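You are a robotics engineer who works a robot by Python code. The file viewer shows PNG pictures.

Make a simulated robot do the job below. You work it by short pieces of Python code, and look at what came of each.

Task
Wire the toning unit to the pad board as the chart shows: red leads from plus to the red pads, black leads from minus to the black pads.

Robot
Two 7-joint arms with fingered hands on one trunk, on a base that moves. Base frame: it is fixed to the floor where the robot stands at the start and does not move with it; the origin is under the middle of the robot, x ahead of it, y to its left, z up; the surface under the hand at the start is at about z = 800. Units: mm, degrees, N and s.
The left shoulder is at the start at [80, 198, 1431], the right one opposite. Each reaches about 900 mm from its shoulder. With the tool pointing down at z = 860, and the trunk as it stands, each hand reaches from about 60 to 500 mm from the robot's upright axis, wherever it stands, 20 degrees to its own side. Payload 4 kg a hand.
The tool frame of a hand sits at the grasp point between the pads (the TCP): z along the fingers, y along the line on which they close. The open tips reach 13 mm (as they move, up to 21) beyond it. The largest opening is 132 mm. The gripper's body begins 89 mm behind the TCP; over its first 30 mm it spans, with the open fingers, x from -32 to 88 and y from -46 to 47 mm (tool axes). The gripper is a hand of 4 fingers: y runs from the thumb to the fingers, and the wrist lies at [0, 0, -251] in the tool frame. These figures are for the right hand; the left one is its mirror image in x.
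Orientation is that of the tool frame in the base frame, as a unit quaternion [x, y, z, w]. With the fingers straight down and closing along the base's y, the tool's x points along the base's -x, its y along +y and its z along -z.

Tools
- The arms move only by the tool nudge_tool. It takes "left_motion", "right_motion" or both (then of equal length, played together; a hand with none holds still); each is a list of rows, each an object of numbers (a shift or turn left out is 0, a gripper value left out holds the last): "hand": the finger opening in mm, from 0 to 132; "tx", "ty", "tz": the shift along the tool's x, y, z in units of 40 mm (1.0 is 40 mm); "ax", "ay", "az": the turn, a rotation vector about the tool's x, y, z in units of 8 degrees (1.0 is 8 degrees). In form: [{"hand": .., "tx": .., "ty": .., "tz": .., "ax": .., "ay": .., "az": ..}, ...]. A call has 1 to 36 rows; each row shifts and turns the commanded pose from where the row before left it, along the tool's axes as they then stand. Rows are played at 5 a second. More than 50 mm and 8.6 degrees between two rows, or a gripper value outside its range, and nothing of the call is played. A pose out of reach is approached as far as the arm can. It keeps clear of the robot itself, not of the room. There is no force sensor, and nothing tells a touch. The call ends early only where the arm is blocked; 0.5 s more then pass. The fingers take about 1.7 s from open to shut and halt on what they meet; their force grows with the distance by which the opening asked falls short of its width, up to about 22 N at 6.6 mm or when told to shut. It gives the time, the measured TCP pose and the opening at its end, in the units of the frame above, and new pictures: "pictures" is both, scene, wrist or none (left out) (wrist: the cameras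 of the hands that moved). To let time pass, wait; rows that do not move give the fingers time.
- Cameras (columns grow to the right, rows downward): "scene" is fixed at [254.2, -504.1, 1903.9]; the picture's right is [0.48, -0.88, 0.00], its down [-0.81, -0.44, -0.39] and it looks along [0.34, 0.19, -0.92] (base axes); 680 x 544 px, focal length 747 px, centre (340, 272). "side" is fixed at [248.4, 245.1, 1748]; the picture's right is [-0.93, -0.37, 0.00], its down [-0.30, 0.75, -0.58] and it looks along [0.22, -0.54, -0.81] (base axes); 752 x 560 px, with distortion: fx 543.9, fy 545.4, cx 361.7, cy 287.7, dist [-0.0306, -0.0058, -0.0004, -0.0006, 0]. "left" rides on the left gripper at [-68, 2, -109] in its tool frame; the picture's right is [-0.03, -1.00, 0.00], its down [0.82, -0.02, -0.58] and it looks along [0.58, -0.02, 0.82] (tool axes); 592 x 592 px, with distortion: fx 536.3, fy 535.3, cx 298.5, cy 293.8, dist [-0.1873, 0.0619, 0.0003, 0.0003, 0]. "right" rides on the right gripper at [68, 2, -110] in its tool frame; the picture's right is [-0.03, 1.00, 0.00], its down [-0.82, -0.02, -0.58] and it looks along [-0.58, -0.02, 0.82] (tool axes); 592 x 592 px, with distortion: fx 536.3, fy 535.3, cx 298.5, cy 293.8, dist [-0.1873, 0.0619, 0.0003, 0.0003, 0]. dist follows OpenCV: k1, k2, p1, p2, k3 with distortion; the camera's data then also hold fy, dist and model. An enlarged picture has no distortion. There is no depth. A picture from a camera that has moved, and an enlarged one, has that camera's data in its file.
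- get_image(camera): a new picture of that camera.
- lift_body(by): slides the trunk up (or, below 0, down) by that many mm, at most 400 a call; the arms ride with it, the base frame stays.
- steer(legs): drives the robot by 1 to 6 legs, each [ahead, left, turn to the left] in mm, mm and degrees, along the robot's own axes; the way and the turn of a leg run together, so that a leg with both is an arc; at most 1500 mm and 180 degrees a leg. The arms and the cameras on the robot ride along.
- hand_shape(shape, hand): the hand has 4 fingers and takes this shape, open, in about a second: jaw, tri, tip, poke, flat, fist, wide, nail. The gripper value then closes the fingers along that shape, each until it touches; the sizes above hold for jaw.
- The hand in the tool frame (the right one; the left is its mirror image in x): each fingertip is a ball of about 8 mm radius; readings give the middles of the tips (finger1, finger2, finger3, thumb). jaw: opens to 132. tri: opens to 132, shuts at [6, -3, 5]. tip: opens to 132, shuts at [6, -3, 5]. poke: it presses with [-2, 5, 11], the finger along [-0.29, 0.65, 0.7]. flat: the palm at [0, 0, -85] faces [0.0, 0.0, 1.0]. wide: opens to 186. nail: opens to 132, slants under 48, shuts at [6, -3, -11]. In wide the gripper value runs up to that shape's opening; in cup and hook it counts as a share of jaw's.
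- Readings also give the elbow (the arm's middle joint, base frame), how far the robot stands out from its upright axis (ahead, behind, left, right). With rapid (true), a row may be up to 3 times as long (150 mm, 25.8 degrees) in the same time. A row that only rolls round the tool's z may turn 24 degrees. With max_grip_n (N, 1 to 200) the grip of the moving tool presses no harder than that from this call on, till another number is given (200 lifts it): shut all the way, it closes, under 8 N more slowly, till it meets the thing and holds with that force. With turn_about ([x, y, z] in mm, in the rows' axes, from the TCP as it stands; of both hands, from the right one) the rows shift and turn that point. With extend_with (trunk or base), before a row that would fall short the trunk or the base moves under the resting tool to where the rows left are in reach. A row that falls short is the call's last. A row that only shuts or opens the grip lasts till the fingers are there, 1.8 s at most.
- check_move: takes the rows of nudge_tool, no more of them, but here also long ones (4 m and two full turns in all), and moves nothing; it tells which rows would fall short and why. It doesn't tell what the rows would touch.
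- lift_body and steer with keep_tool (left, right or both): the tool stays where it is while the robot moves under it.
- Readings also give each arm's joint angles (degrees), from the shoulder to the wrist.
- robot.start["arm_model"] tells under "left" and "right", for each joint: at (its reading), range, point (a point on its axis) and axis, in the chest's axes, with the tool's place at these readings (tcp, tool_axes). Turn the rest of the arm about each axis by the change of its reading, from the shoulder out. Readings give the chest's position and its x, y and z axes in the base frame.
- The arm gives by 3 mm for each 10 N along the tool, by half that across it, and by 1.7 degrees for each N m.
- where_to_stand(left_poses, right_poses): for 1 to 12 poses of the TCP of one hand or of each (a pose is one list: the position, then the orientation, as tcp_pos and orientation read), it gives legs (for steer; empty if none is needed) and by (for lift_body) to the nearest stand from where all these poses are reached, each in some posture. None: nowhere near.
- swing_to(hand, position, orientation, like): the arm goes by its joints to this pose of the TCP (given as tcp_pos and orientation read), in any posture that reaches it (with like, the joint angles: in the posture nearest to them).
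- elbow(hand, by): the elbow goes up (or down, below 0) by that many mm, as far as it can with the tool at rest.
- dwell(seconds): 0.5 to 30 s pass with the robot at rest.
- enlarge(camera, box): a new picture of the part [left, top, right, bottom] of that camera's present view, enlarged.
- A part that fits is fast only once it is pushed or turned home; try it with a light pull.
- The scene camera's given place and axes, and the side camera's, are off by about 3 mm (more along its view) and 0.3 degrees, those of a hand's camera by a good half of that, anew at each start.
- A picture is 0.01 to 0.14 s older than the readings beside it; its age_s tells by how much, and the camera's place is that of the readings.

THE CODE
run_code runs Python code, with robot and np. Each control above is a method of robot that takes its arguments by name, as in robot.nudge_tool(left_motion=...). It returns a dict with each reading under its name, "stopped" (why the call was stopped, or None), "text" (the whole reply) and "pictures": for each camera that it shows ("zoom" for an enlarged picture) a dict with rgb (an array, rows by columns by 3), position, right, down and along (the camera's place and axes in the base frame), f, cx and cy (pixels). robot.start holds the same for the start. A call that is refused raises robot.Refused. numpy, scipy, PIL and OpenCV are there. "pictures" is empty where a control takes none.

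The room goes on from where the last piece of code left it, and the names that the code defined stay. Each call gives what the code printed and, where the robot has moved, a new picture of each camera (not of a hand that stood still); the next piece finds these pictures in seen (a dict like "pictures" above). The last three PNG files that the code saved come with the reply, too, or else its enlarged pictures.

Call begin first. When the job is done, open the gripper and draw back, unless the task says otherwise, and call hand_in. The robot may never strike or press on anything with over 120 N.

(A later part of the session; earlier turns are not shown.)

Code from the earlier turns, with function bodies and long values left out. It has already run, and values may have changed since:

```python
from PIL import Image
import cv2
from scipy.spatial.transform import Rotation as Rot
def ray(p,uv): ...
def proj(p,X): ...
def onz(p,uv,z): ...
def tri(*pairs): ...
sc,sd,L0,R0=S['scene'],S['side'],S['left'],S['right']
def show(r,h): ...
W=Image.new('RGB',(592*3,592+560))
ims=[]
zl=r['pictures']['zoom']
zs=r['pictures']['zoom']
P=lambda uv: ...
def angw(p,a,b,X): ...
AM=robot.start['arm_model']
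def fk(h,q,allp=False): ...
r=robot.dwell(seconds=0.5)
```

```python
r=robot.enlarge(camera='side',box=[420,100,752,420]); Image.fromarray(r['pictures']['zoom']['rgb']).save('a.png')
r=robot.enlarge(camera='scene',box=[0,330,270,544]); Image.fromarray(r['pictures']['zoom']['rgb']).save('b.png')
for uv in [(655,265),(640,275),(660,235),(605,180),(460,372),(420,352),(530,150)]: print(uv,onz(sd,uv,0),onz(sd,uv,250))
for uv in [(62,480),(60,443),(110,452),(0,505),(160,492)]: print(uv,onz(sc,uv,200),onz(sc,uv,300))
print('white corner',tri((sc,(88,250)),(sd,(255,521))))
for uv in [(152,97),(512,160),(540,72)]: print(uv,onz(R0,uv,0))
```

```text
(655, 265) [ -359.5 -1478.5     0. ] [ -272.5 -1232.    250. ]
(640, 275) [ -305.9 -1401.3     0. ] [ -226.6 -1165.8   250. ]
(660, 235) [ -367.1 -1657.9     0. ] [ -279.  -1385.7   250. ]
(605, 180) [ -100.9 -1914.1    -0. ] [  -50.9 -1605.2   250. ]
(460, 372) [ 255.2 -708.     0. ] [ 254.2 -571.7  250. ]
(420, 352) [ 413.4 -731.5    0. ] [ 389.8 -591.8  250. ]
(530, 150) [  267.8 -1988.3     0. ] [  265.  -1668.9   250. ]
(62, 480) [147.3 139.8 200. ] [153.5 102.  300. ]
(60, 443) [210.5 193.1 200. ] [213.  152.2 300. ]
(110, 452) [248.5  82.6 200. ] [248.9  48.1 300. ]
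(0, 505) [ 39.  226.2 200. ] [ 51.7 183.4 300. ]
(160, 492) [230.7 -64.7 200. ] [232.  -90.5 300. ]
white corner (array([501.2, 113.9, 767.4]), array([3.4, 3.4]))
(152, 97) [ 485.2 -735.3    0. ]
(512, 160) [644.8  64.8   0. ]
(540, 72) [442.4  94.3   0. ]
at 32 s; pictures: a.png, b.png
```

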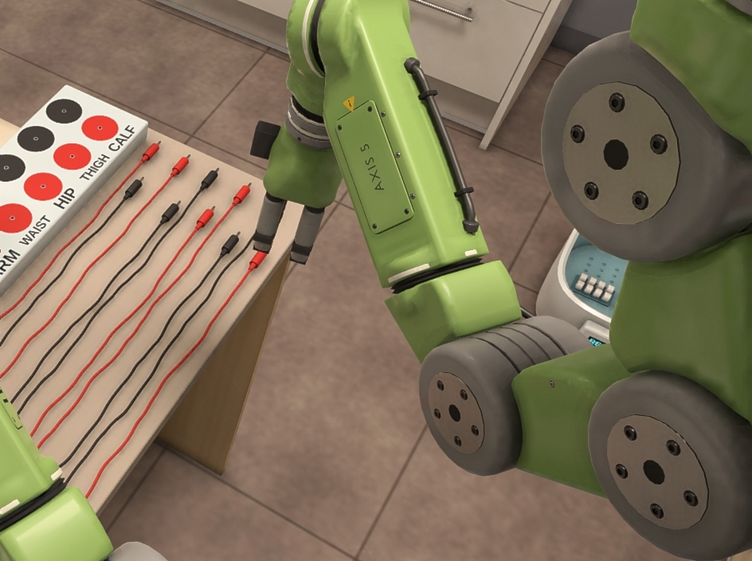

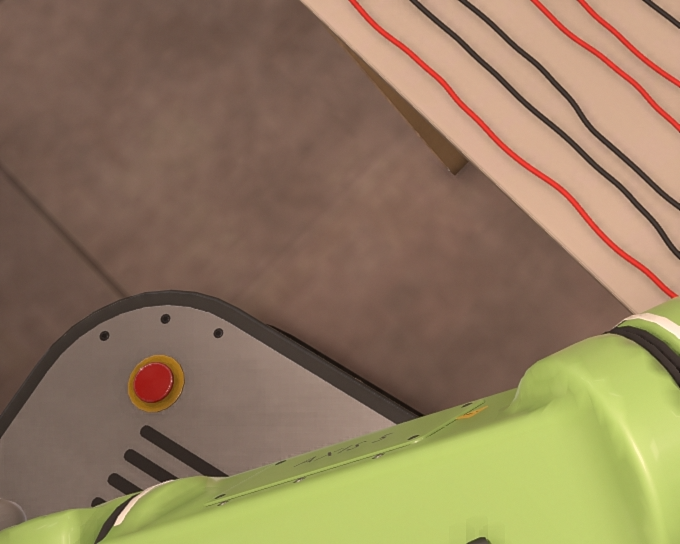

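```python
TH=np.radians(-12.4)
U=np.array([np.cos(TH),np.sin(TH),0]);V=np.array([-np.sin(TH),np.cos(TH),0]);Z=np.array([0,0,1.])
TB=np.stack([U,V,Z],1)
def Wd(u,v,z): return TB@np.array([u,v,z],float)
def Tb(X): return np.array(X,float)@TB
last={}
def upd(r):
    global last
    if 'left_tcp_pos' in r: last=r
    if r.get('stopped'): print('STOPPED:',r['stopped'])
    return r
def pose(h,r=None):
    r=r or last
    return np.array(r[h+'_tcp_pos'],float),Rot.from_quat(r[h+'_orientation']).as_matrix()
def mkrows(p0,R0_,p1,R1,about=(0,0,0),step=30,astep=6,n=None):
    a=np.array(about,float)
    rv=Rot.from_matrix(R0_.T@R1).as_rotvec()
    c0=p0+R0_@a;c1=p1+R1@a
    if n is None: n=max(1,int(np.ceil(max(np.linalg.norm(c1-c0)/step,np.linalg.norm(p1-p0)/step,np.degrees(np.linalg.norm(rv))/astep))))
    rows=[];pp,Rp=p0,R0_
    for i in range(1,n+1):
        s=i/n;Rn=R0_@Rot.from_rotvec(rv*s).as_matrix();pn=c0+(c1-c0)*s-Rn@a
        t=Rp.T@(pn-pp)/40;w=np.degrees(Rot.from_matrix(Rp.T@Rn).as_rotvec())/8
        rows.append(dict(tx=float(t[0]),ty=float(t[1]),tz=float(t[2]),ax=float(w[0]),ay=float(w[1]),az=float(w[2])))
        pp,Rp=pn,Rn
    return rows
def play(h,rows,**kw):
    for i in range(0,len(rows),36):
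        r=upd(robot.nudge_tool(**{h+'_motion':rows[i:i+36]},**kw))
        if r['stopped']: break
    return r
def st(h):
    p,R=pose(h)
    print(h,'t',last['t'],'uvz',Tb(p),'z',np.round(Tb(R[:,2]),3).tolist(),'x',np.round(Tb(R[:,0]),3).tolist(),'w',last[h+'_width'],'q',last[h+'_joint angles'],'elb',Tb(last[h+'_elbow']))
def save(name,*ims):
    ims=[i['rgb'] if isinstance(i,dict) else i for i in ims]
    H=max(i.shape[0] for i in ims)
    Image.fromarray(np.hstack([np.pad(i,((0,H-i.shape[0]),(0,0),(0,0))) for i in ims])).save(name)
def pic(c): return robot.get_image(camera=c)['pictures'][c]
def zoom(c,box): return robot.enlarge(camera=c,box=[int(round(b)) for b in box])['pictures']['zoom']
tgt=Wd(100,-230,0);print(tgt)
r=upd(robot.steer(legs=[[0,-120,0],[0,0,-12.5]]))
x,y,hd=r['robot x, y, heading'];d=tgt[:2]-[x,y];c,s=np.cos(np.radians(hd)),np.sin(np.radians(hd))
r=upd(robot.steer(legs=[[float(d[0]*c+d[1]*s),float(-d[0]*s+d[1]*c),float(-12.4-hd)]]))
print(r['text']);st('left');st('right')
```

```text
[  48.3 -246.1    0. ]
t: 36.6
left_tcp_pos: [541.1, -436.8, 1033.2]
left_orientation: [0.106, 0.994, 0.002, -0.002]
left_width: 131.9
left_shape: jaw
left_fingertips: [[-18.3, 74.5, 4.9], [18.3, 73.8, 4.9], [17.9, -74.5, 5.2], [-17.7, -74.0, 4.9]]
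left_joint angles: [-32.1, 41.5, -8.7, 83.7, 111.0, 158.2, -126.9]
left_elbow: [331.3, -232.1, 1183.0]
right_tcp_pos: [222.8, -711.3, 1032.9]
right_orientation: [0.107, 0.994, 0.002, -0.002]
right_width: 0.0
right_shape: jaw
right_fingertips: [[17.8, 4.5, 3.4], [-18.1, 5.4, 4.1], [-18.0, -5.5, 3.8], [18.7, -5.1, 3.8]]
right_joint angles: [49.0, -43.1, 73.3, 86.8, 109.5, 160.0, -29.5]
right_elbow: [79.8, -452.9, 1178.8]
trunk travel left (down, up): [-840.0, 0.0]
robot x, y, heading: [45.6, -244.9, -12.4]
stands out: [621.0, 275.0, 286.0, 478.0]
chest position: [48.2, -250.2, 1429.1]
chest axes: [[0.9771, -0.2128, -0.0037], [0.2128, 0.9771, 0.0039], [0.0028, -0.0046, 1.0]]
left t 36.6 uvz [ 622.3 -310.4 1033.2] z [-0.004, 0.004, -1.0] x [-1.0, -0.004, 0.004] w 131.9 q [-32.1, 41.5, -8.7, 83.7, 111.0, 158.2, -126.9] elb [ 373.4 -155.5 1183. ]
right t 36.6 uvz [ 370.3 -646.9 1032.9] z [-0.004, 0.004, -1.0] x [-1.0, -0.002, 0.004] w 0.0 q [49.0, -43.1, 73.3, 86.8, 109.5, 160.0, -29.5] elb [ 175.2 -425.2 1178.8]
at 37 s; pictures: scene, right, left, side
```

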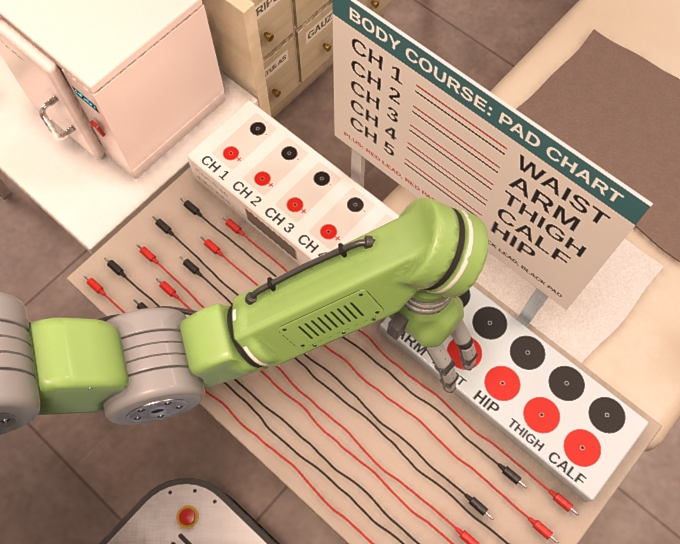

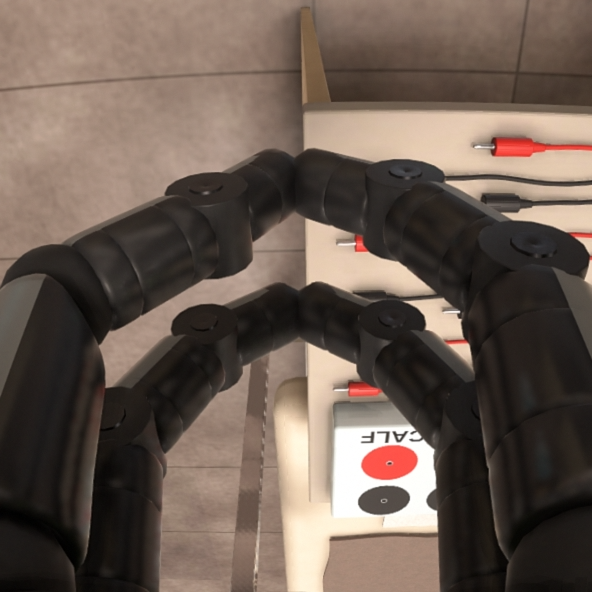

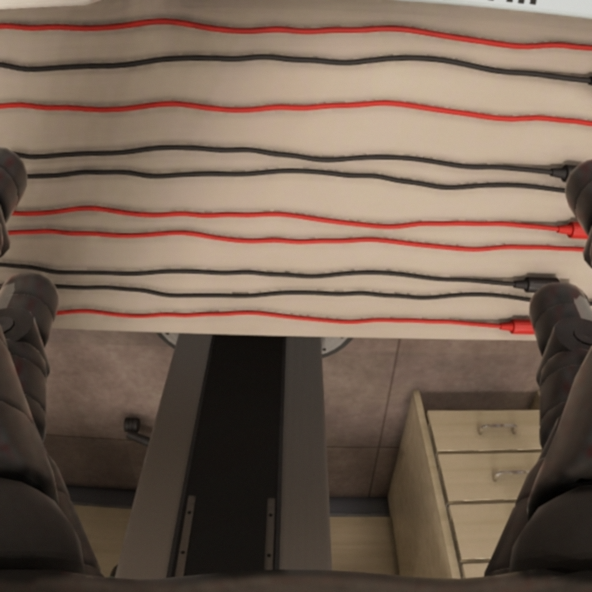

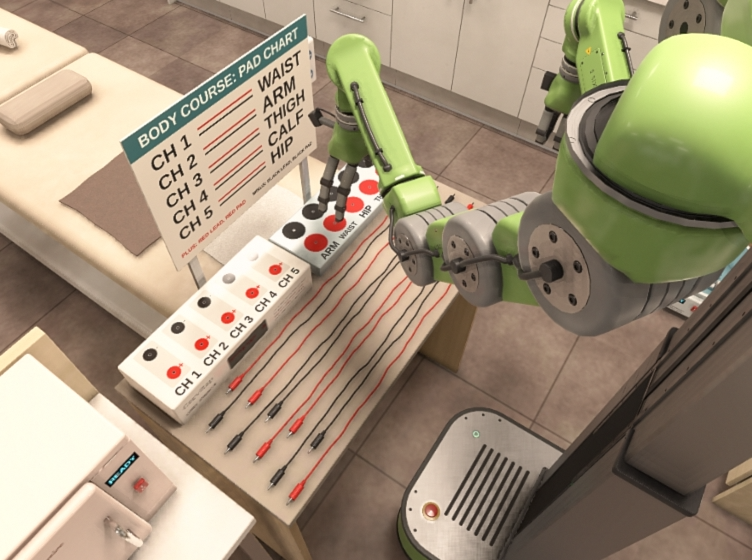

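```python
SG={'right':1,'left':-1}
def ori(h,d,n,alpha):
    d=np.array(d,float);d/=np.linalg.norm(d);n=np.array(n,float);n=n-d*(n@d);n/=np.linalg.norm(n)
    a=np.radians(alpha);z=np.cos(a)*d-np.sin(a)*n;c=np.sin(a)*d+np.cos(a)*n
    x=SG[h]*c;return np.stack([x,np.cross(z,x),z],1)
def PP(h): return np.array([-18.*SG[h],0,5])
def hdir(deg): return np.cos(np.radians(deg))*U+np.sin(np.radians(deg))*V
def go(h,p,R=None,about=(0,0,0),step=30,astep=6,n=None,hand=None,check=False,**kw):
    p0,R0_=pose(h)
    if R is None:R=R0_
    p1=np.array(p,float)-R@np.array(about,float)
    rows=mkrows(p0,R0_,p1,R,about,step,astep,n)
    if hand is not None: rows[0]['hand']=hand
    if check: return robot.check_move(**{h+'_motion':rows[:36]})
    r=play(h,rows,**kw)
    p2,R2=pose(h);e=np.linalg.norm(p2-p1);ea=np.degrees(Rot.from_matrix(R2.T@R).magnitude())
    if e>3 or ea>1.5: print('  off by',h,Tb(p2-p1),round(ea,1))
    return r
r=go('left',Wd(560,-60,1033),ori('left',-Z,V,0));st('left')
r=go('left',Wd(560,-40,1033),ori('left',-Z,-U,0));st('left')
r=upd(robot.lift_body(by=-170,keep_tool='both'));st('left');st('right');print(r['chest position'])
r=go('right',Wd(520,-480,1033),ori('right',-Z,-U,0),hand=132);st('right')
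```

```text
off by left [-4.3  1.5  2.5] 0.6
left t 40.7 uvz [ 555.7  -58.5 1035.5] z [-0.001, -0.004, -1.0] x [-0.009, -1.0, 0.004] w 131.9 q [-4.1, -17.6, 62.2, 72.9, 108.1, 161.8, -68.6] elb [ 265.1  -34.7 1180. ]
left t 44.2 uvz [ 561.6  -38.5 1031.7] z [-0.002, 0.002, -1.0] x [1.0, 0.008, -0.002] w 131.9 q [-1.3, -19.4, 67.2, 67.0, 115.3, 153.3, 27.0] elb [ 267.   -32.5 1188.2]
left t 44.7 uvz [ 561.4  -38.7 1031.7] z [-0.002, 0.002, -1.0] x [1.0, 0.006, -0.002] w 131.9 q [-1.3, -19.4, 67.3, 66.9, 115.4, 153.3, 26.9] elb [ 267.   -32.5 1188.2]
right t 44.7 uvz [ 367.1 -644.4 1034.3] z [-0.002, 0.004, -1.0] x [-1.0, -0.002, 0.002] w 0.0 q [48.9, -42.4, 72.3, 87.0, 109.8, 159.5, -29.1] elb [ 177.7 -428.6 1180.4]
[45.8, -243.8, 1433.2]
  off by right [-151.3 -165.4    1.5] 0.3
right t 46.1 uvz [ 368.7 -645.4 1034.5] z [-0.002, 0.004, -1.0] x [-1.0, -0.002, 0.002] w 131.7 q [49.0, -42.1, 72.1, 86.8, 109.9, 159.4, -29.1] elb [ 177.7 -428.6 1180.4]
at 46 s; pictures: scene, right, left, side
```

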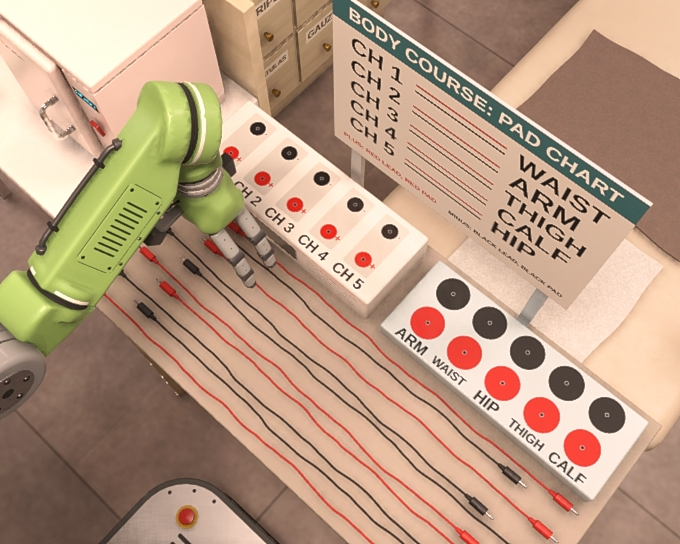

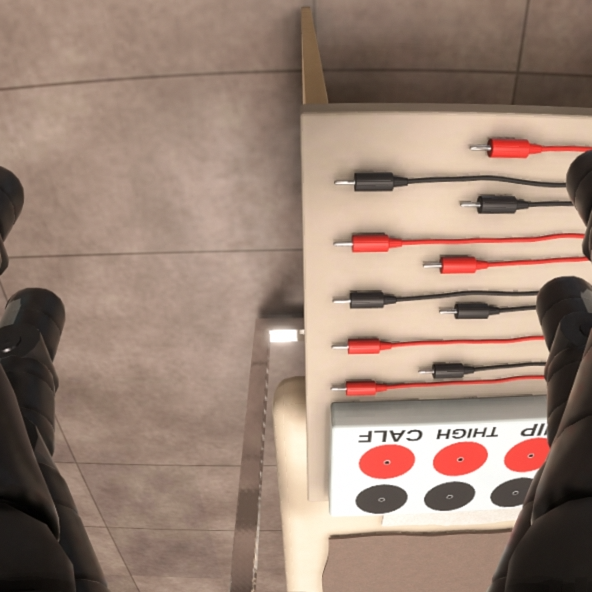

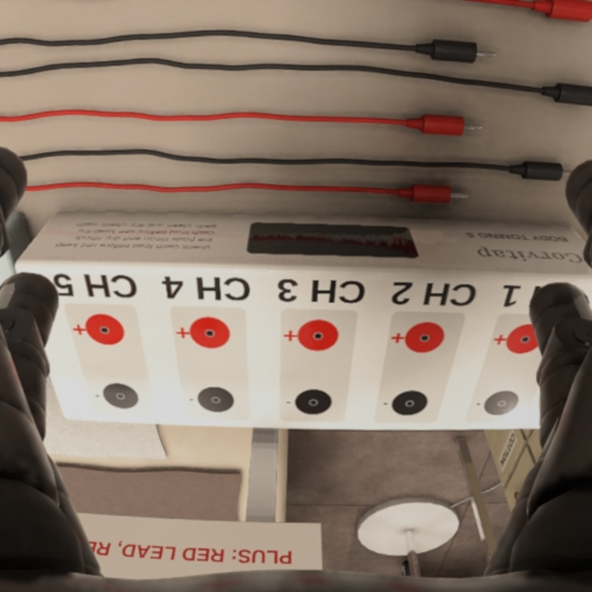

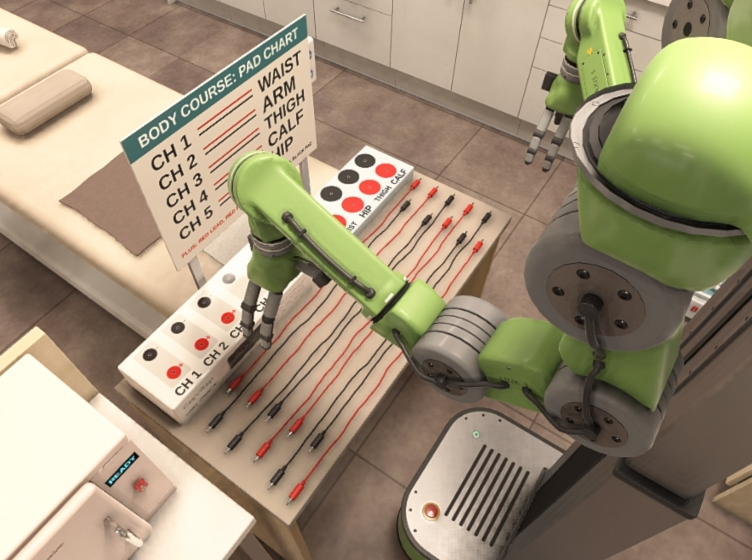

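```python
print(last['text']);print(last.keys())
c=go('right',Wd(520,-480,1033),ori('right',-Z,-U,0),check=True);print(c['text'])
c=go('right',Wd(520,-480,980),ori('right',-Z,-U,10),check=True);print(c['text'],c.keys())
```

```text
t: 46.1
left_tcp_pos: [540.0, -158.4, 1031.7]
left_orientation: [0.994, -0.105, -0.001, -0.001]
left_width: 131.9
left_shape: jaw
left_fingertips: [[-18.3, 74.5, 4.9], [18.3, 73.8, 4.9], [17.9, -74.5, 5.2], [-17.7, -74.0, 4.9]]
left_joint angles: [-1.3, -19.4, 67.3, 66.9, 115.4, 153.3, 26.9]
left_elbow: [253.8, -89.1, 1188.2]
right_tcp_pos: [221.5, -709.5, 1034.5]
right_orientation: [0.107, 0.994, 0.002, -0.001]
right_width: 131.7
right_shape: jaw
right_fingertips: [[18.0, 73.5, 5.5], [-18.5, 73.0, 4.5], [-18.2, -74.5, 5.4], [17.8, -73.9, 5.1]]
right_joint angles: [49.0, -42.1, 72.1, 86.8, 109.9, 159.4, -29.1]
right_elbow: [81.5, -456.8, 1180.4]
right hand out of reach, approached as far as the arm can: row 1 (row 1: the arm would meet the robot's body; short by 27.0 mm and 0.0 degrees)
right joints allow a turn about the tool's z of: [200.0, 0.0]
trunk travel left (down, up): [-840.0, 0.0]
robot x, y, heading: [45.4, -244.4, -12.4]
stands out: [526.0, 275.0, 275.0, 501.0]
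chest position: [45.9, -243.9, 1433.2]
chest axes: [[0.9771, -0.2126, -0.0013], [0.2126, 0.9771, 0.0004], [0.0012, -0.0007, 1.0]]
dict_keys(['stopped', 'text', 't', 'left_tcp_pos', 'left_orientation', 'left_width', 'left_shape', 'left_fingertips', 'left_joint angles', 'left_elbow', 'right_tcp_pos', 'right_orientation', 'right_width', 'right_shape', 'right_fingertips', 'right_joint angles', 'right_elbow', 'right hand out of reach, approached as far as the arm can', "right joints allow a turn about the tool's z of", 'trunk travel left (down, up)', 'robot x, y, heading', 'stands out', 'chest position', 'chest axes', 'pictures'])
right hand would fall short: row 1, 2, 3, 4, 5, 6, 7, 8 (row 1: the arm would meet the robot's body; short by 26.0 mm and 0.0 degrees; another posture of the arm reaches the last pose; with extend_with the robot looks for a place from which the rows are in reach)
right fingertips at the last pose, as now bent (base frame): [[403.0, -503.0, 1027.0], [438.0, -511.0, 1028.0], [406.0, -656.0, 1029.0], [371.0, -648.0, 1029.0]]
right hand would fall short: row 1, 2 (row 1: the arm would meet the robot's body; short by 19.0 mm and 1.0 degrees; another posture of the arm reaches the last pose; with extend_with the robot looks for a place from which the rows are in reach)
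right fingertips at the last pose, as now bent (base frame): [[405.0, -504.0, 971.0], [439.0, -512.0, 979.0], [407.0, -656.0, 979.0], [373.0, -649.0, 973.0]] dict_keys(['stopped', 'text', 'right hand would fall short', 'right fingertips at the last pose, as now bent (base frame)', 'pictures'])
at 46 s; pictures: scene, side
```

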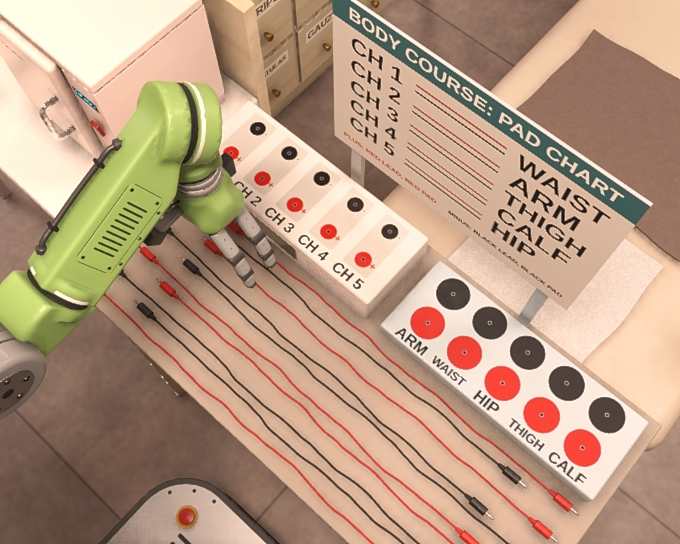

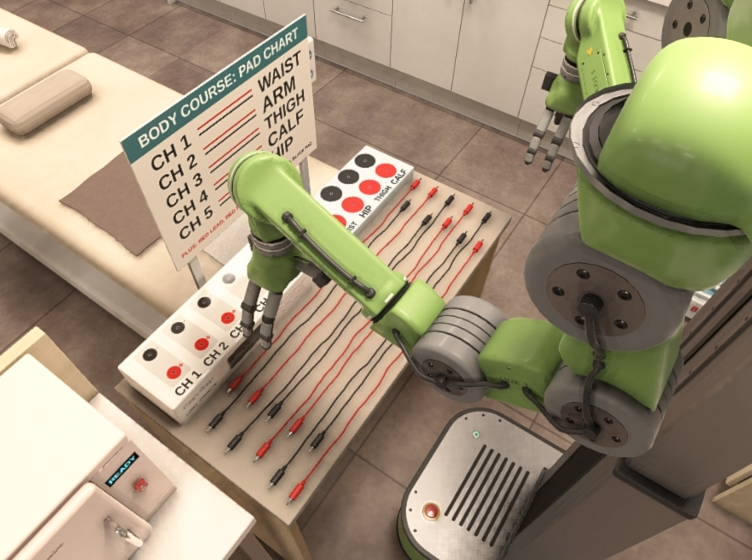

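```python
STD=set(robot.start.keys())
def upd(r):
    global last
    if 'left_tcp_pos' in r: last=r
    if r.get('stopped'): print('STOPPED:',r['stopped'])
    for k in r:
        if k not in STD and 'allow a turn' not in k: print('  !',k,':',r[k])
    return r
r=upd(robot.lift_body(by=-60));st('left');st('right');print(r['chest position'])
Rr=ori('right',-Z,-U,20)
c=go('right',Wd(480,-640,960),Rr,check=True);print(c['text'])
c=go('left',Wd(640,-40,980),ori('left',-Z,-U,15),check=True);print(c['text'])
```

```text
left t 47.5 uvz [560.2 -38.8 972.2] z [-0.002, 0.002, -1.0] x [1.0, 0.006, -0.002] w 131.9 q [-1.3, -19.8, 67.9, 66.4, 115.9, 152.6, 27.5] elb [ 267.2  -32.9 1129.5]
right t 47.5 uvz [ 369.1 -645.2  973.6] z [-0.002, 0.004, -1.0] x [-1.0, -0.002, 0.002] w 132.0 q [49.0, -41.5, 71.2, 87.3, 109.1, 160.4, -29.9] elb [ 177.7 -428.7 1119.9]
[46.3, -244.7, 1374.0]
every row is in reach
right fingertips at the last pose, as now bent (base frame): [[332.0, -652.0, 949.0], [365.0, -659.0, 962.0], [333.0, -804.0, 963.0], [300.0, -797.0, 950.0]]
every row is in reach
left fingertips at the last pose, as now bent (base frame): [[585.0, -245.0, 970.0], [619.0, -252.0, 980.0], [651.0, -108.0, 979.0], [617.0, -100.0, 970.0]]
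at 47 s; pictures: scene, right, left, side
```

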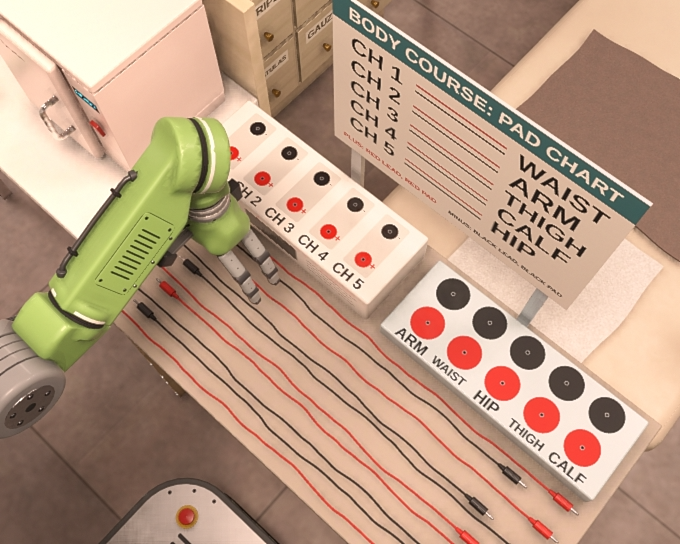

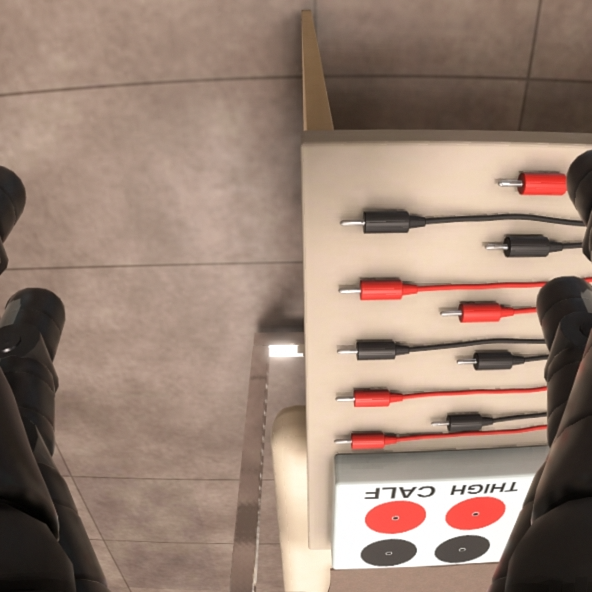

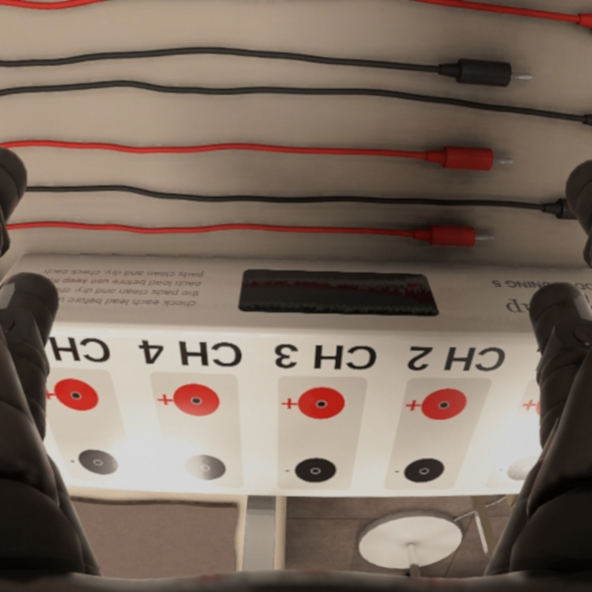

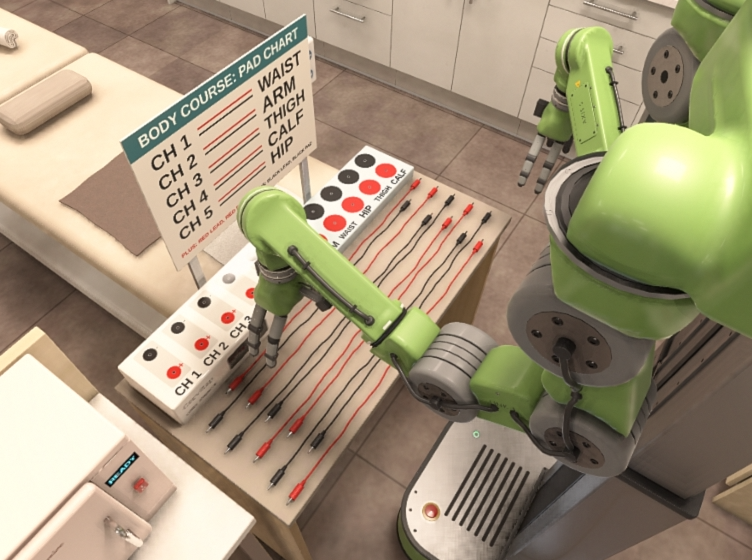

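```python
views=[]
def grab(h):
    p=pic(h);views.append(dict(cam=h,p=p,pose=pose(h)));return p
grab('left');grab('right')
go('right',Wd(480,-640,960),Rr);st('right')
go('left',Wd(640,-40,980),ori('left',-Z,-U,15));st('left');grab('left')
go('right',Wd(640,-520,960),ori('right',-Z,-U,15));st('right');grab('right')
r=upd(robot.lift_body(by=-70,keep_tool='both'));print(r['chest position']);st('left');st('right')
```

```text
right t 48.7 uvz [ 481.7 -641.1  959.2] z [0.337, 0.0, -0.942] x [-0.942, 0.005, -0.337] w 132.0 q [44.6, -27.1, 51.6, 95.8, 144.9, 133.6, 2.0] elb [ 194.9 -443.7 1076.2]
left t 49.7 uvz [639.9 -40.1 980. ] z [0.261, 0.0, -0.965] x [0.965, -0.0, 0.261] w 131.9 q [-1.5, -11.8, 58.5, 71.9, 132.6, 130.1, 44.2] elb [ 288.9  -31.7 1107.9]
  off by right [-3.3  2.9  1.1] 0.5
right t 51.6 uvz [ 636.7 -517.1  961.1] z [0.263, 0.003, -0.965] x [-0.965, -0.006, -0.263] w 132.0 q [13.4, -7.1, 48.0, 76.3, 137.9, 128.1, 31.9] elb [ 288.8 -452.1 1100.4]
  ! right hand out of reach, approached as far as the arm can : row 1
[47.2, -244.5, 1332.7]
left t 55.1 uvz [640.5 -38.7 981.6] z [0.263, -0.002, -0.965] x [0.965, -0.002, 0.263] w 131.9 q [-1.5, -10.5, 60.5, 73.2, 127.3, 137.7, 38.9] elb [ 296.   -32.4 1091. ]
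right t 55.1 uvz [ 636.9 -517.6  962.9] z [0.263, 0.003, -0.965] x [-0.965, -0.006, -0.263] w 132.0 q [13.5, -5.0, 49.4, 78.5, 131.3, 138.0, 25.5] elb [ 297.2 -456.3 1074. ]
at 55 s; pictures: scene, right, left, side
```

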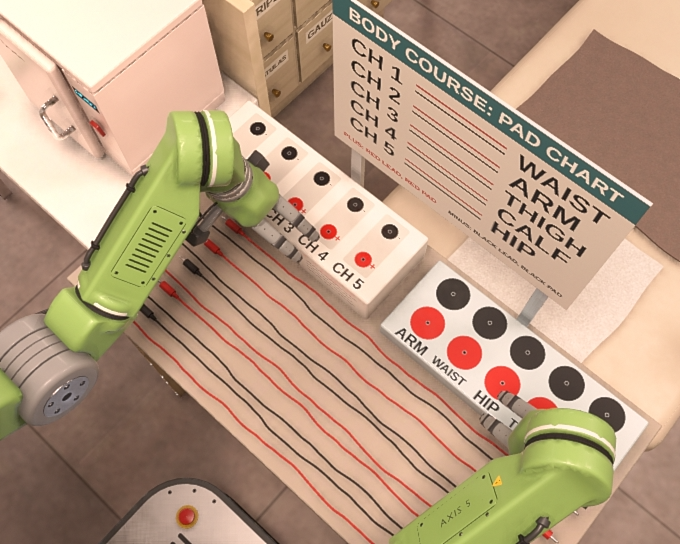

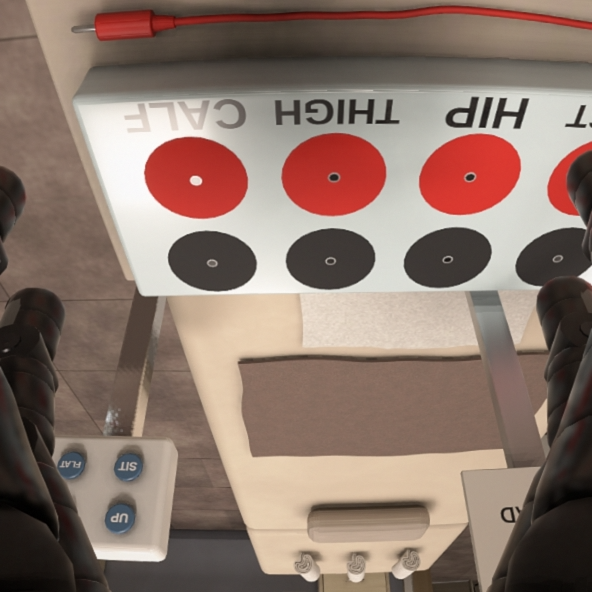

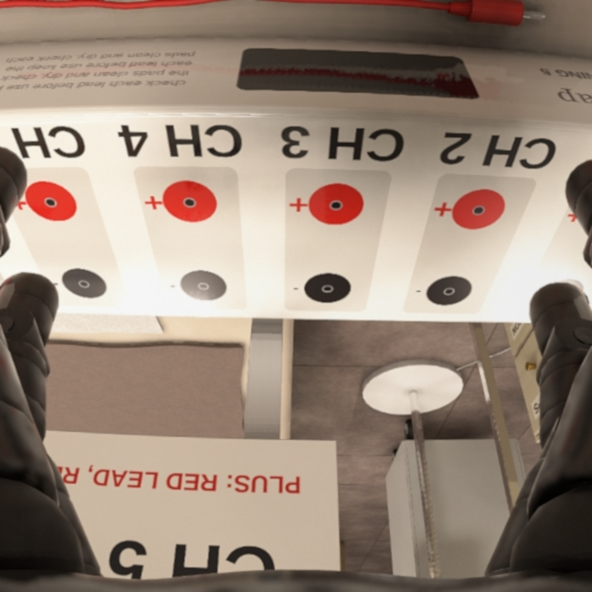

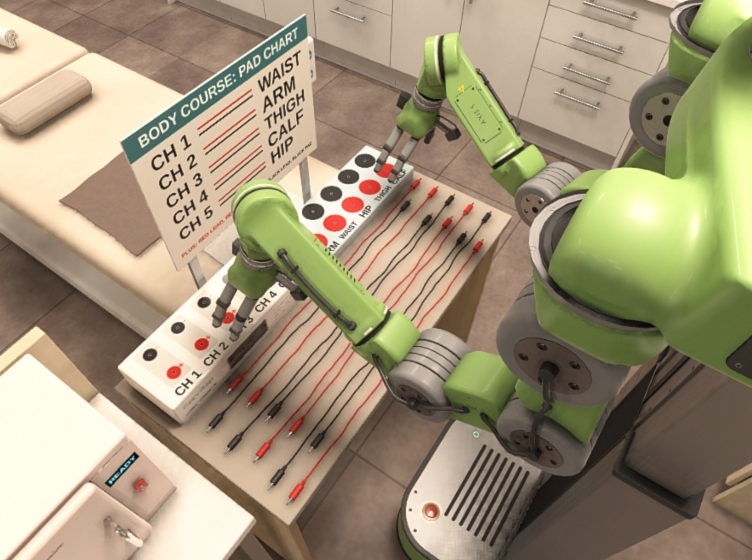

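```python
grab('left');grab('right')
for (u,v,z,yaw,al) in [(720,-100,930,180,15),(730,40,930,180,15),(690,40,950,150,5),(680,-60,950,215,8),(690,-170,960,180,10),(620,-20,980,180,15)]:
    go('left',Wd(u,v,z),ori('left',-Z,hdir(yaw),al));st('left');grab('left')
for (u,v,z,yaw,al) in [(720,-520,890,180,15),(730,-370,900,180,15),(690,-380,940,150,8),(680,-480,930,215,8),(670,-290,960,180,10),(620,-560,950,180,20)]:
    go('right',Wd(u,v,z),ori('right',-Z,hdir(yaw),al));st('right');grab('right')
save('a.png',*[v['p']['rgb'][::2,::2] for v in views[6:12]]);save('b.png',*[v['p']['rgb'][::2,::2] for v in views[12:]])
```

```text
left t 56.7 uvz [ 718.9 -101.9  929.3] z [0.255, 0.004, -0.967] x [0.967, -0.0, 0.255] w 131.9 q [-8.7, 10.9, 40.6, 60.7, 136.6, 120.2, 56.9] elb [ 357.   -58.8 1092.2]
left t 58.2 uvz [730.3  42.3 928.8] z [0.26, -0.01, -0.966] x [0.966, 0.001, 0.26] w 131.9 q [8.6, 13.4, 39.5, 58.3, 142.8, 118.4, 42.0] elb [ 364.1   -2.1 1100.5]
left t 59.8 uvz [690.   37.7 950.6] z [0.085, -0.038, -0.996] x [0.861, -0.5, 0.092] w 131.9 q [8.9, 11.3, 51.8, 48.2, 132.2, 135.7, 1.1] elb [ 372.4    1.3 1123.7]
left t 63.1 uvz [679.3 -58.3 952.1] z [0.105, 0.079, -0.991] x [0.813, 0.567, 0.131] w 131.9 q [-5.9, 10.6, 43.3, 62.6, 117.8, 143.6, 72.0] elb [ 363.3  -47.6 1100.2]
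left t 64.9 uvz [ 691.5 -169.9  958.6] z [0.18, 0.004, -0.984] x [0.984, 0.003, 0.18] w 131.9 q [-16.8, 13.4, 41.8, 60.2, 127.3, 133.5, 56.4] elb [ 361.4  -85.3 1108.2]
  off by left [-3.1 -2.5  0.2] 0.3
left t 66.7 uvz [616.9 -22.5 980.2] z [0.253, -0.001, -0.967] x [0.967, -0.002, 0.253] w 131.9 q [1.2, -13.4, 58.3, 79.8, 125.2, 141.8, 33.6] elb [ 279.   -27.  1076.4]
  off by right [ 2.4 -2.5  1.4] 0.4
right t 68.4 uvz [ 722.4 -522.5  891.4] z [0.259, 0.003, -0.966] x [-0.966, -0.006, -0.259] w 132.0 q [11.7, 15.2, 28.6, 63.7, 145.9, 113.3, 41.5] elb [ 355.2 -460.5 1077.7]
right t 70.6 uvz [ 728.4 -369.9  900.9] z [0.257, -0.001, -0.966] x [-0.966, 0.006, -0.257] w 132.0 q [-6.3, 15.6, 28.4, 65.0, 140.0, 115.4, 58.0] elb [ 362.  -406.  1080.9]
right t 72.3 uvz [ 689.6 -377.4  939.2] z [0.118, -0.071, -0.99] x [-0.86, 0.492, -0.138] w 132.0 q [-7.6, 14.3, 36.0, 64.2, 122.0, 138.5, 72.8] elb [ 368.3 -398.6 1092.3]
right t 75.5 uvz [ 680.1 -480.4  929.1] z [0.11, 0.083, -0.991] x [-0.815, -0.564, -0.137] w 132.0 q [9.2, 8.9, 44.7, 58.0, 136.0, 134.3, -1.7] elb [ 356.1 -453.3 1100.1]
  off by right [-2.1 -0.7 -2.2] 0.3
right t 77.9 uvz [ 667.9 -290.7  957.8] z [0.177, -0.003, -0.984] x [-0.984, -0.003, -0.177] w 132.0 q [-16.8, 9.5, 41.2, 67.9, 122.9, 139.8, 51.6] elb [ 350.4 -371.9 1093.2]
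right t 80.9 uvz [ 621.9 -558.6  950. ] z [0.343, 0.001, -0.94] x [-0.94, 0.002, -0.343] w 132.0 q [20.6, -7.7, 43.3, 86.6, 140.5, 129.7, 25.6] elb [ 271.8 -461.9 1052.2]
at 81 s; pictures: scene, right, left, side, a.png, b.png
```

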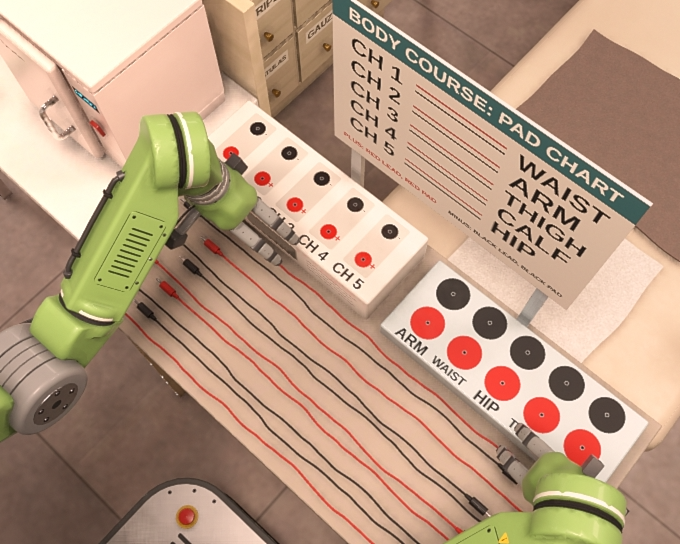

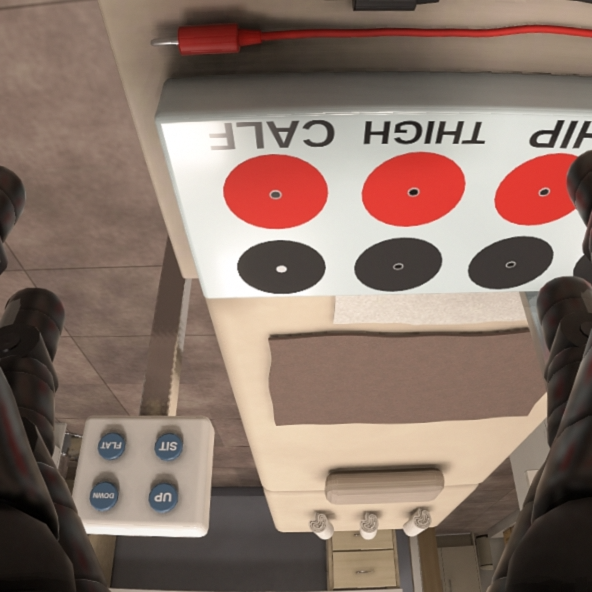

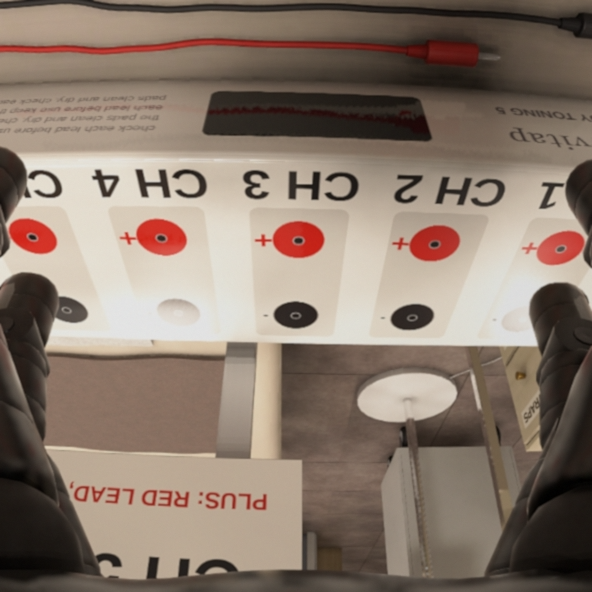

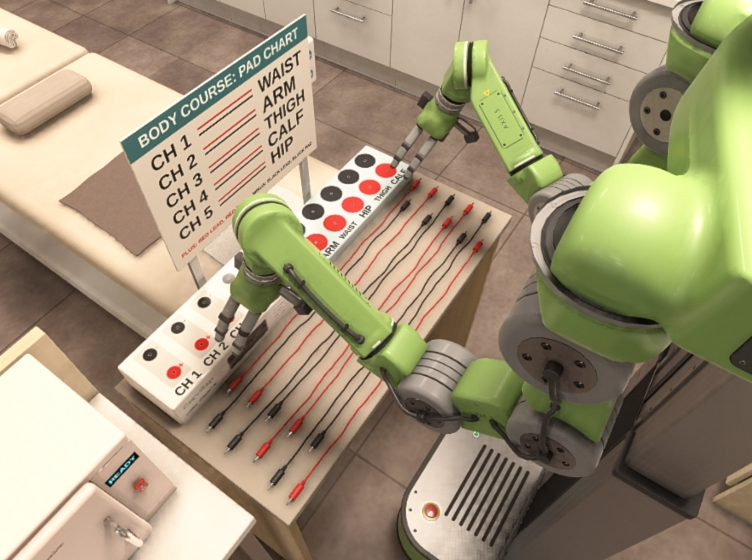

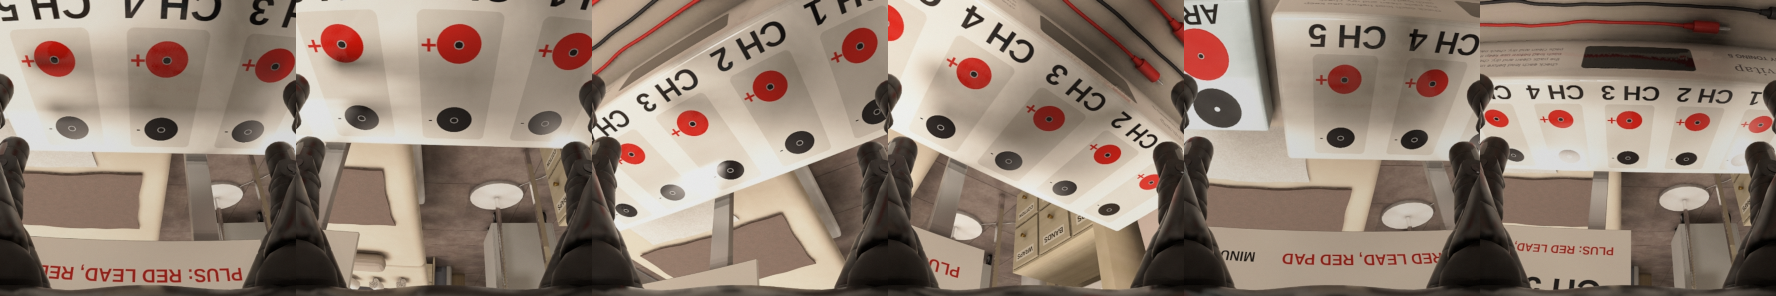

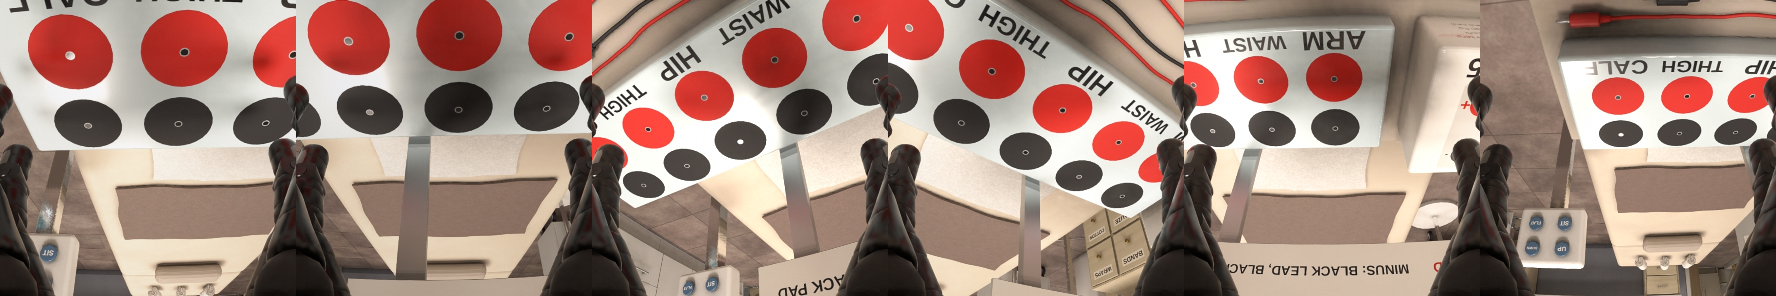

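```python
from scipy.optimize import least_squares
from scipy.ndimage import map_coordinates,gaussian_filter1d
SK={};RAD={}
for i,n in enumerate(['CH1','CH2','CH3','CH4','CH5']):
    SK[n+'r']=Wd(721,117.6-69.2*i,870);SK[n+'k']=Wd(783,117.6-69.2*i,870);RAD[n+'r']=14;RAD[n+'k']=13
for i,n in enumerate(['ARM','WAIST','HIP','THIGH','CALF']):
    SK[n+'r']=Wd(718,-292-71*i,829);SK[n+'k']=Wd(780,-292-71*i,829);RAD[n+'r']=25;RAD[n+'k']=24
def ortho(p,c,half,res=0.25,z=None):
    hu,hv=(half,half) if np.isscalar(half) else half
    gu=np.arange(hu,-hu-1e-6,-res);gv=np.arange(hv,-hv-1e-6,-res)
    X=np.array(c)+gu[:,None,None]*U+gv[None,:,None]*V
    uv=proj(p,X).astype(np.float32)
    return cv2.remap(p['rgb'],uv[...,0],uv[...,1],cv2.INTER_CUBIC)
def disc(p,c,rad,win=7,minfrac=0.75):
    c=np.array(c,float);g=p['rgb'][...,1].astype(float);H,W_=g.shape
    if (c-p['position'])@p['along']<30: return None
    dd=c-p['position']
    if dd@p['along']/np.linalg.norm(dd)<0.75: return None
    an=np.linspace(0,2*np.pi,72,endpoint=False);D=np.cos(an)[:,None]*U+np.sin(an)[:,None]*V
    r0=rad
    for it,w in enumerate([win,win*0.6,2]):
        rs=np.arange(r0-w,r0+w,0.1)
        uv=proj(p,c+D[:,None,:]*rs[None,:,None])
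        ok=((uv[...,0]>1)&(uv[...,0]<W_-2)&(uv[...,1]>1)&(uv[...,1]<H-2)).all(1)
        if ok.mean()<minfrac: return None
        pr=map_coordinates(g,[uv[...,1],uv[...,0]],order=1)
        gr=gaussian_filter1d(pr,4,axis=1,order=1);k=gr.argmax(1);s=gr.max(1)
        ok&=(s>0.25)&(k>0)&(k<len(rs)-1)
        if ok.mean()<minfrac: return None
        e=np.stack([np.cos(an),np.sin(an)],1)[ok]*rs[k][ok,None]
        f=least_squares(lambda x:np.linalg.norm(e-x[:2],axis=1)-x[2],[0,0,r0],loss='cauchy',f_scale=0.3)
        c=c+f.x[0]*U+f.x[1]*V;r0=f.x[2]
        if abs(r0-rad)>3: return None
    inl=(abs(f.fun)<0.45).sum()/72
    if inl<minfrac: return None
    return proj(p,c),c,r0,inl
allv=[dict(cam='scene',p=sc),dict(cam='side',p=sd),dict(cam='side',p=pic('side'))]+views
for box in [[200,100,420,290],[400,260,640,470]]: allv.append(dict(cam='scene',p=zoom('scene',box)))
for box in [[130,270,260,400],[280,140,410,260]]: allv.append(dict(cam='side',p=zoom('side',box)))
obs=[]
for i,v in enumerate(allv):
    o=[]
    for n in SK:
        d=disc(v['p'],SK[n],RAD[n])
        if d: obs.append((i,n,d[0]));o.append((n,round(d[2],1),np.round(Tb(d[1]-SK[n])[:2],1).tolist()))
    print(i,v['cam'],len(o),o[:4])
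```

```text
0 scene 20 [('CH1r', np.float64(12.8), [2.6, 1.1]), ('CH1k', np.float64(12.8), [3.2, 0.8]), ('CH2r', np.float64(12.8), [2.1, -0.1]), ('CH2k', np.float64(12.7), [2.7, -0.4])]
1 side 8 [('CH1r', np.float64(12.9), [-0.9, -0.9]), ('CH1k', np.float64(12.9), [-0.2, -1.2]), ('CH2r', np.float64(12.8), [-1.2, -2.3]), ('CH2k', np.float64(12.9), [-0.6, -2.5])]
2 side 7 [('CH1r', np.float64(12.9), [-0.9, -0.9]), ('CH1k', np.float64(12.9), [-0.2, -1.2]), ('CH2k', np.float64(12.9), [-0.6, -2.5]), ('CH3k', np.float64(13.0), [-1.2, -4.1])]
3 left 8 [('CH2r', np.float64(13.2), [-3.6, 3.3]), ('CH2k', np.float64(13.1), [-2.1, 3.2]), ('CH3r', np.float64(13.2), [-3.7, 0.8]), ('CH3k', np.float64(13.1), [-2.2, 0.7])]
4 right 4 [('THIGHr', np.float64(26.9), [3.7, 8.0]), ('THIGHk', np.float64(26.9), [5.0, 8.0]), ('CALFr', np.float64(26.9), [3.4, 7.4]), ('CALFk', np.float64(26.9), [4.8, 7.4])]
5 left 8 [('CH2r', np.float64(13.2), [-4.7, 4.0]), ('CH2k', np.float64(13.2), [-3.2, 4.0]), ('CH3r', np.float64(13.2), [-4.8, 1.8]), ('CH3k', np.float64(13.2), [-3.3, 1.7])]
6 right 6 [('HIPr', np.float64(27.0), [-1.5, 4.7]), ('HIPk', np.float64(27.0), [-0.0, 4.6]), ('THIGHr', np.float64(27.0), [-1.6, 4.1]), ('THIGHk', np.float64(27.0), [-0.1, 4.0])]
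7 left 8 [('CH2r', np.float64(13.2), [-3.9, 3.1]), ('CH2k', np.float64(13.2), [-2.4, 3.2]), ('CH3r', np.float64(13.2), [-3.8, 0.8]), ('CH3k', np.float64(13.2), [-2.3, 0.8])]
8 right 3 [('HIPr', np.float64(27.1), [-1.8, 6.2]), ('THIGHr', np.float64(27.1), [-2.1, 5.3]), ('CALFr', np.float64(27.0), [-2.4, 4.5])]
9 left 6 [('CH3r', np.float64(13.3), [-5.2, 1.6]), ('CH3k', np.float64(13.3), [-3.8, 1.5]), ('CH4r', np.float64(13.3), [-5.3, -0.5]), ('CH4k', np.float64(13.2), [-3.9, -0.8])]
10 left 5 [('CH1k', np.float64(13.4), [-4.8, 3.4]), ('CH2r', np.float64(13.3), [-6.6, 1.1]), ('CH2k', np.float64(13.3), [-5.0, 0.9]), ('CH3r', np.float64(13.4), [-6.7, -1.5])]
11 left 8 [('CH1r', np.float64(13.3), [-6.1, 2.2]), ('CH2r', np.float64(13.3), [-6.2, -0.1]), ('CH2k', np.float64(13.3), [-4.6, -0.2]), ('CH3r', np.float64(13.3), [-6.2, -2.6])]
12 left 7 [('CH1k', np.float64(13.2), [-2.7, 6.4]), ('CH2r', np.float64(13.2), [-4.8, 3.7]), ('CH2k', np.float64(13.3), [-2.9, 3.7]), ('CH3r', np.float64(13.4), [-4.9, 1.0])]
13 left 5 [('CH4r', np.float64(13.3), [-5.1, 0.8]), ('CH4k', np.float64(13.2), [-3.5, 0.7]), ('CH5r', np.float64(13.3), [-5.2, -1.6]), ('CH5k', np.float64(13.2), [-3.5, -1.8])]
14 left 8 [('CH1r', np.float64(13.2), [-3.3, 4.2]), ('CH2r', np.float64(13.2), [-3.5, 2.2]), ('CH2k', np.float64(13.1), [-2.2, 2.1]), ('CH3r', np.float64(13.2), [-3.5, -0.1])]
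15 right 2 [('THIGHr', np.float64(27.2), [-2.3, 4.2]), ('CALFr', np.float64(27.2), [-2.6, 3.1])]
16 right 2 [('WAISTr', np.float64(27.4), [-2.4, 3.6]), ('HIPr', np.float64(27.4), [-2.5, 2.0])]
17 right 6 [('WAISTr', np.float64(27.0), [-3.7, 2.0]), ('HIPr', np.float64(27.0), [-3.7, 1.3]), ('HIPk', np.float64(26.9), [-2.1, 1.3]), ('THIGHr', np.float64(27.0), [-3.5, 0.6])]
18 right 3 [('WAISTr', np.float64(27.1), [-2.6, 5.7]), ('HIPr', np.float64(27.1), [-2.8, 4.6]), ('THIGHr', np.float64(27.1), [-3.1, 3.7])]
19 right 4 [('ARMr', np.float64(27.0), [-1.6, 2.0]), ('WAISTr', np.float64(27.0), [-1.8, 1.4]), ('WAISTk', np.float64(27.0), [-0.2, 1.1]), ('HIPk', np.float64(27.0), [-0.5, 0.4])]
20 right 4 [('HIPr', np.float64(27.1), [0.2, 5.9]), ('THIGHr', np.float64(27.0), [0.1, 5.1]), ('CALFr', np.float64(27.0), [-0.0, 4.4]), ('CALFk', np.float64(26.9), [1.6, 4.4])]
21 scene 10 [('CH1r', np.float64(13.0), [2.5, 0.2]), ('CH1k', np.float64(13.0), [3.0, -0.1]), ('CH2r', np.float64(13.0), [2.1, -0.8]), ('CH2k', np.float64(13.0), [2.7, -1.1])]
22 scene 9 [('ARMr', np.float64(26.5), [3.3, -2.5]), ('ARMk', np.float64(26.5), [3.8, -2.9]), ('WAISTr', np.float64(26.5), [2.9, -2.0]), ('WAISTk', np.float64(26.5), [3.4, -2.4])]
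23 side 6 [('CH1r', np.float64(13.1), [-1.9, -0.6]), ('CH1k', np.float64(13.1), [-1.3, -1.0]), ('CH2r', np.float64(13.1), [-2.4, -1.9]), ('CH2k', np.float64(13.1), [-1.7, -2.3])]
24 side 8 [('WAISTr', np.float64(26.6), [-2.1, -3.5]), ('WAISTk', np.float64(26.6), [-1.5, -4.0]), ('HIPr', np.float64(26.6), [-2.5, -3.1]), ('HIPk', np.float64(26.6), [-1.9, -3.5])]
at 81 s; pictures: 098_zoom.png, 099_zoom.png, 100_zoom.png
```

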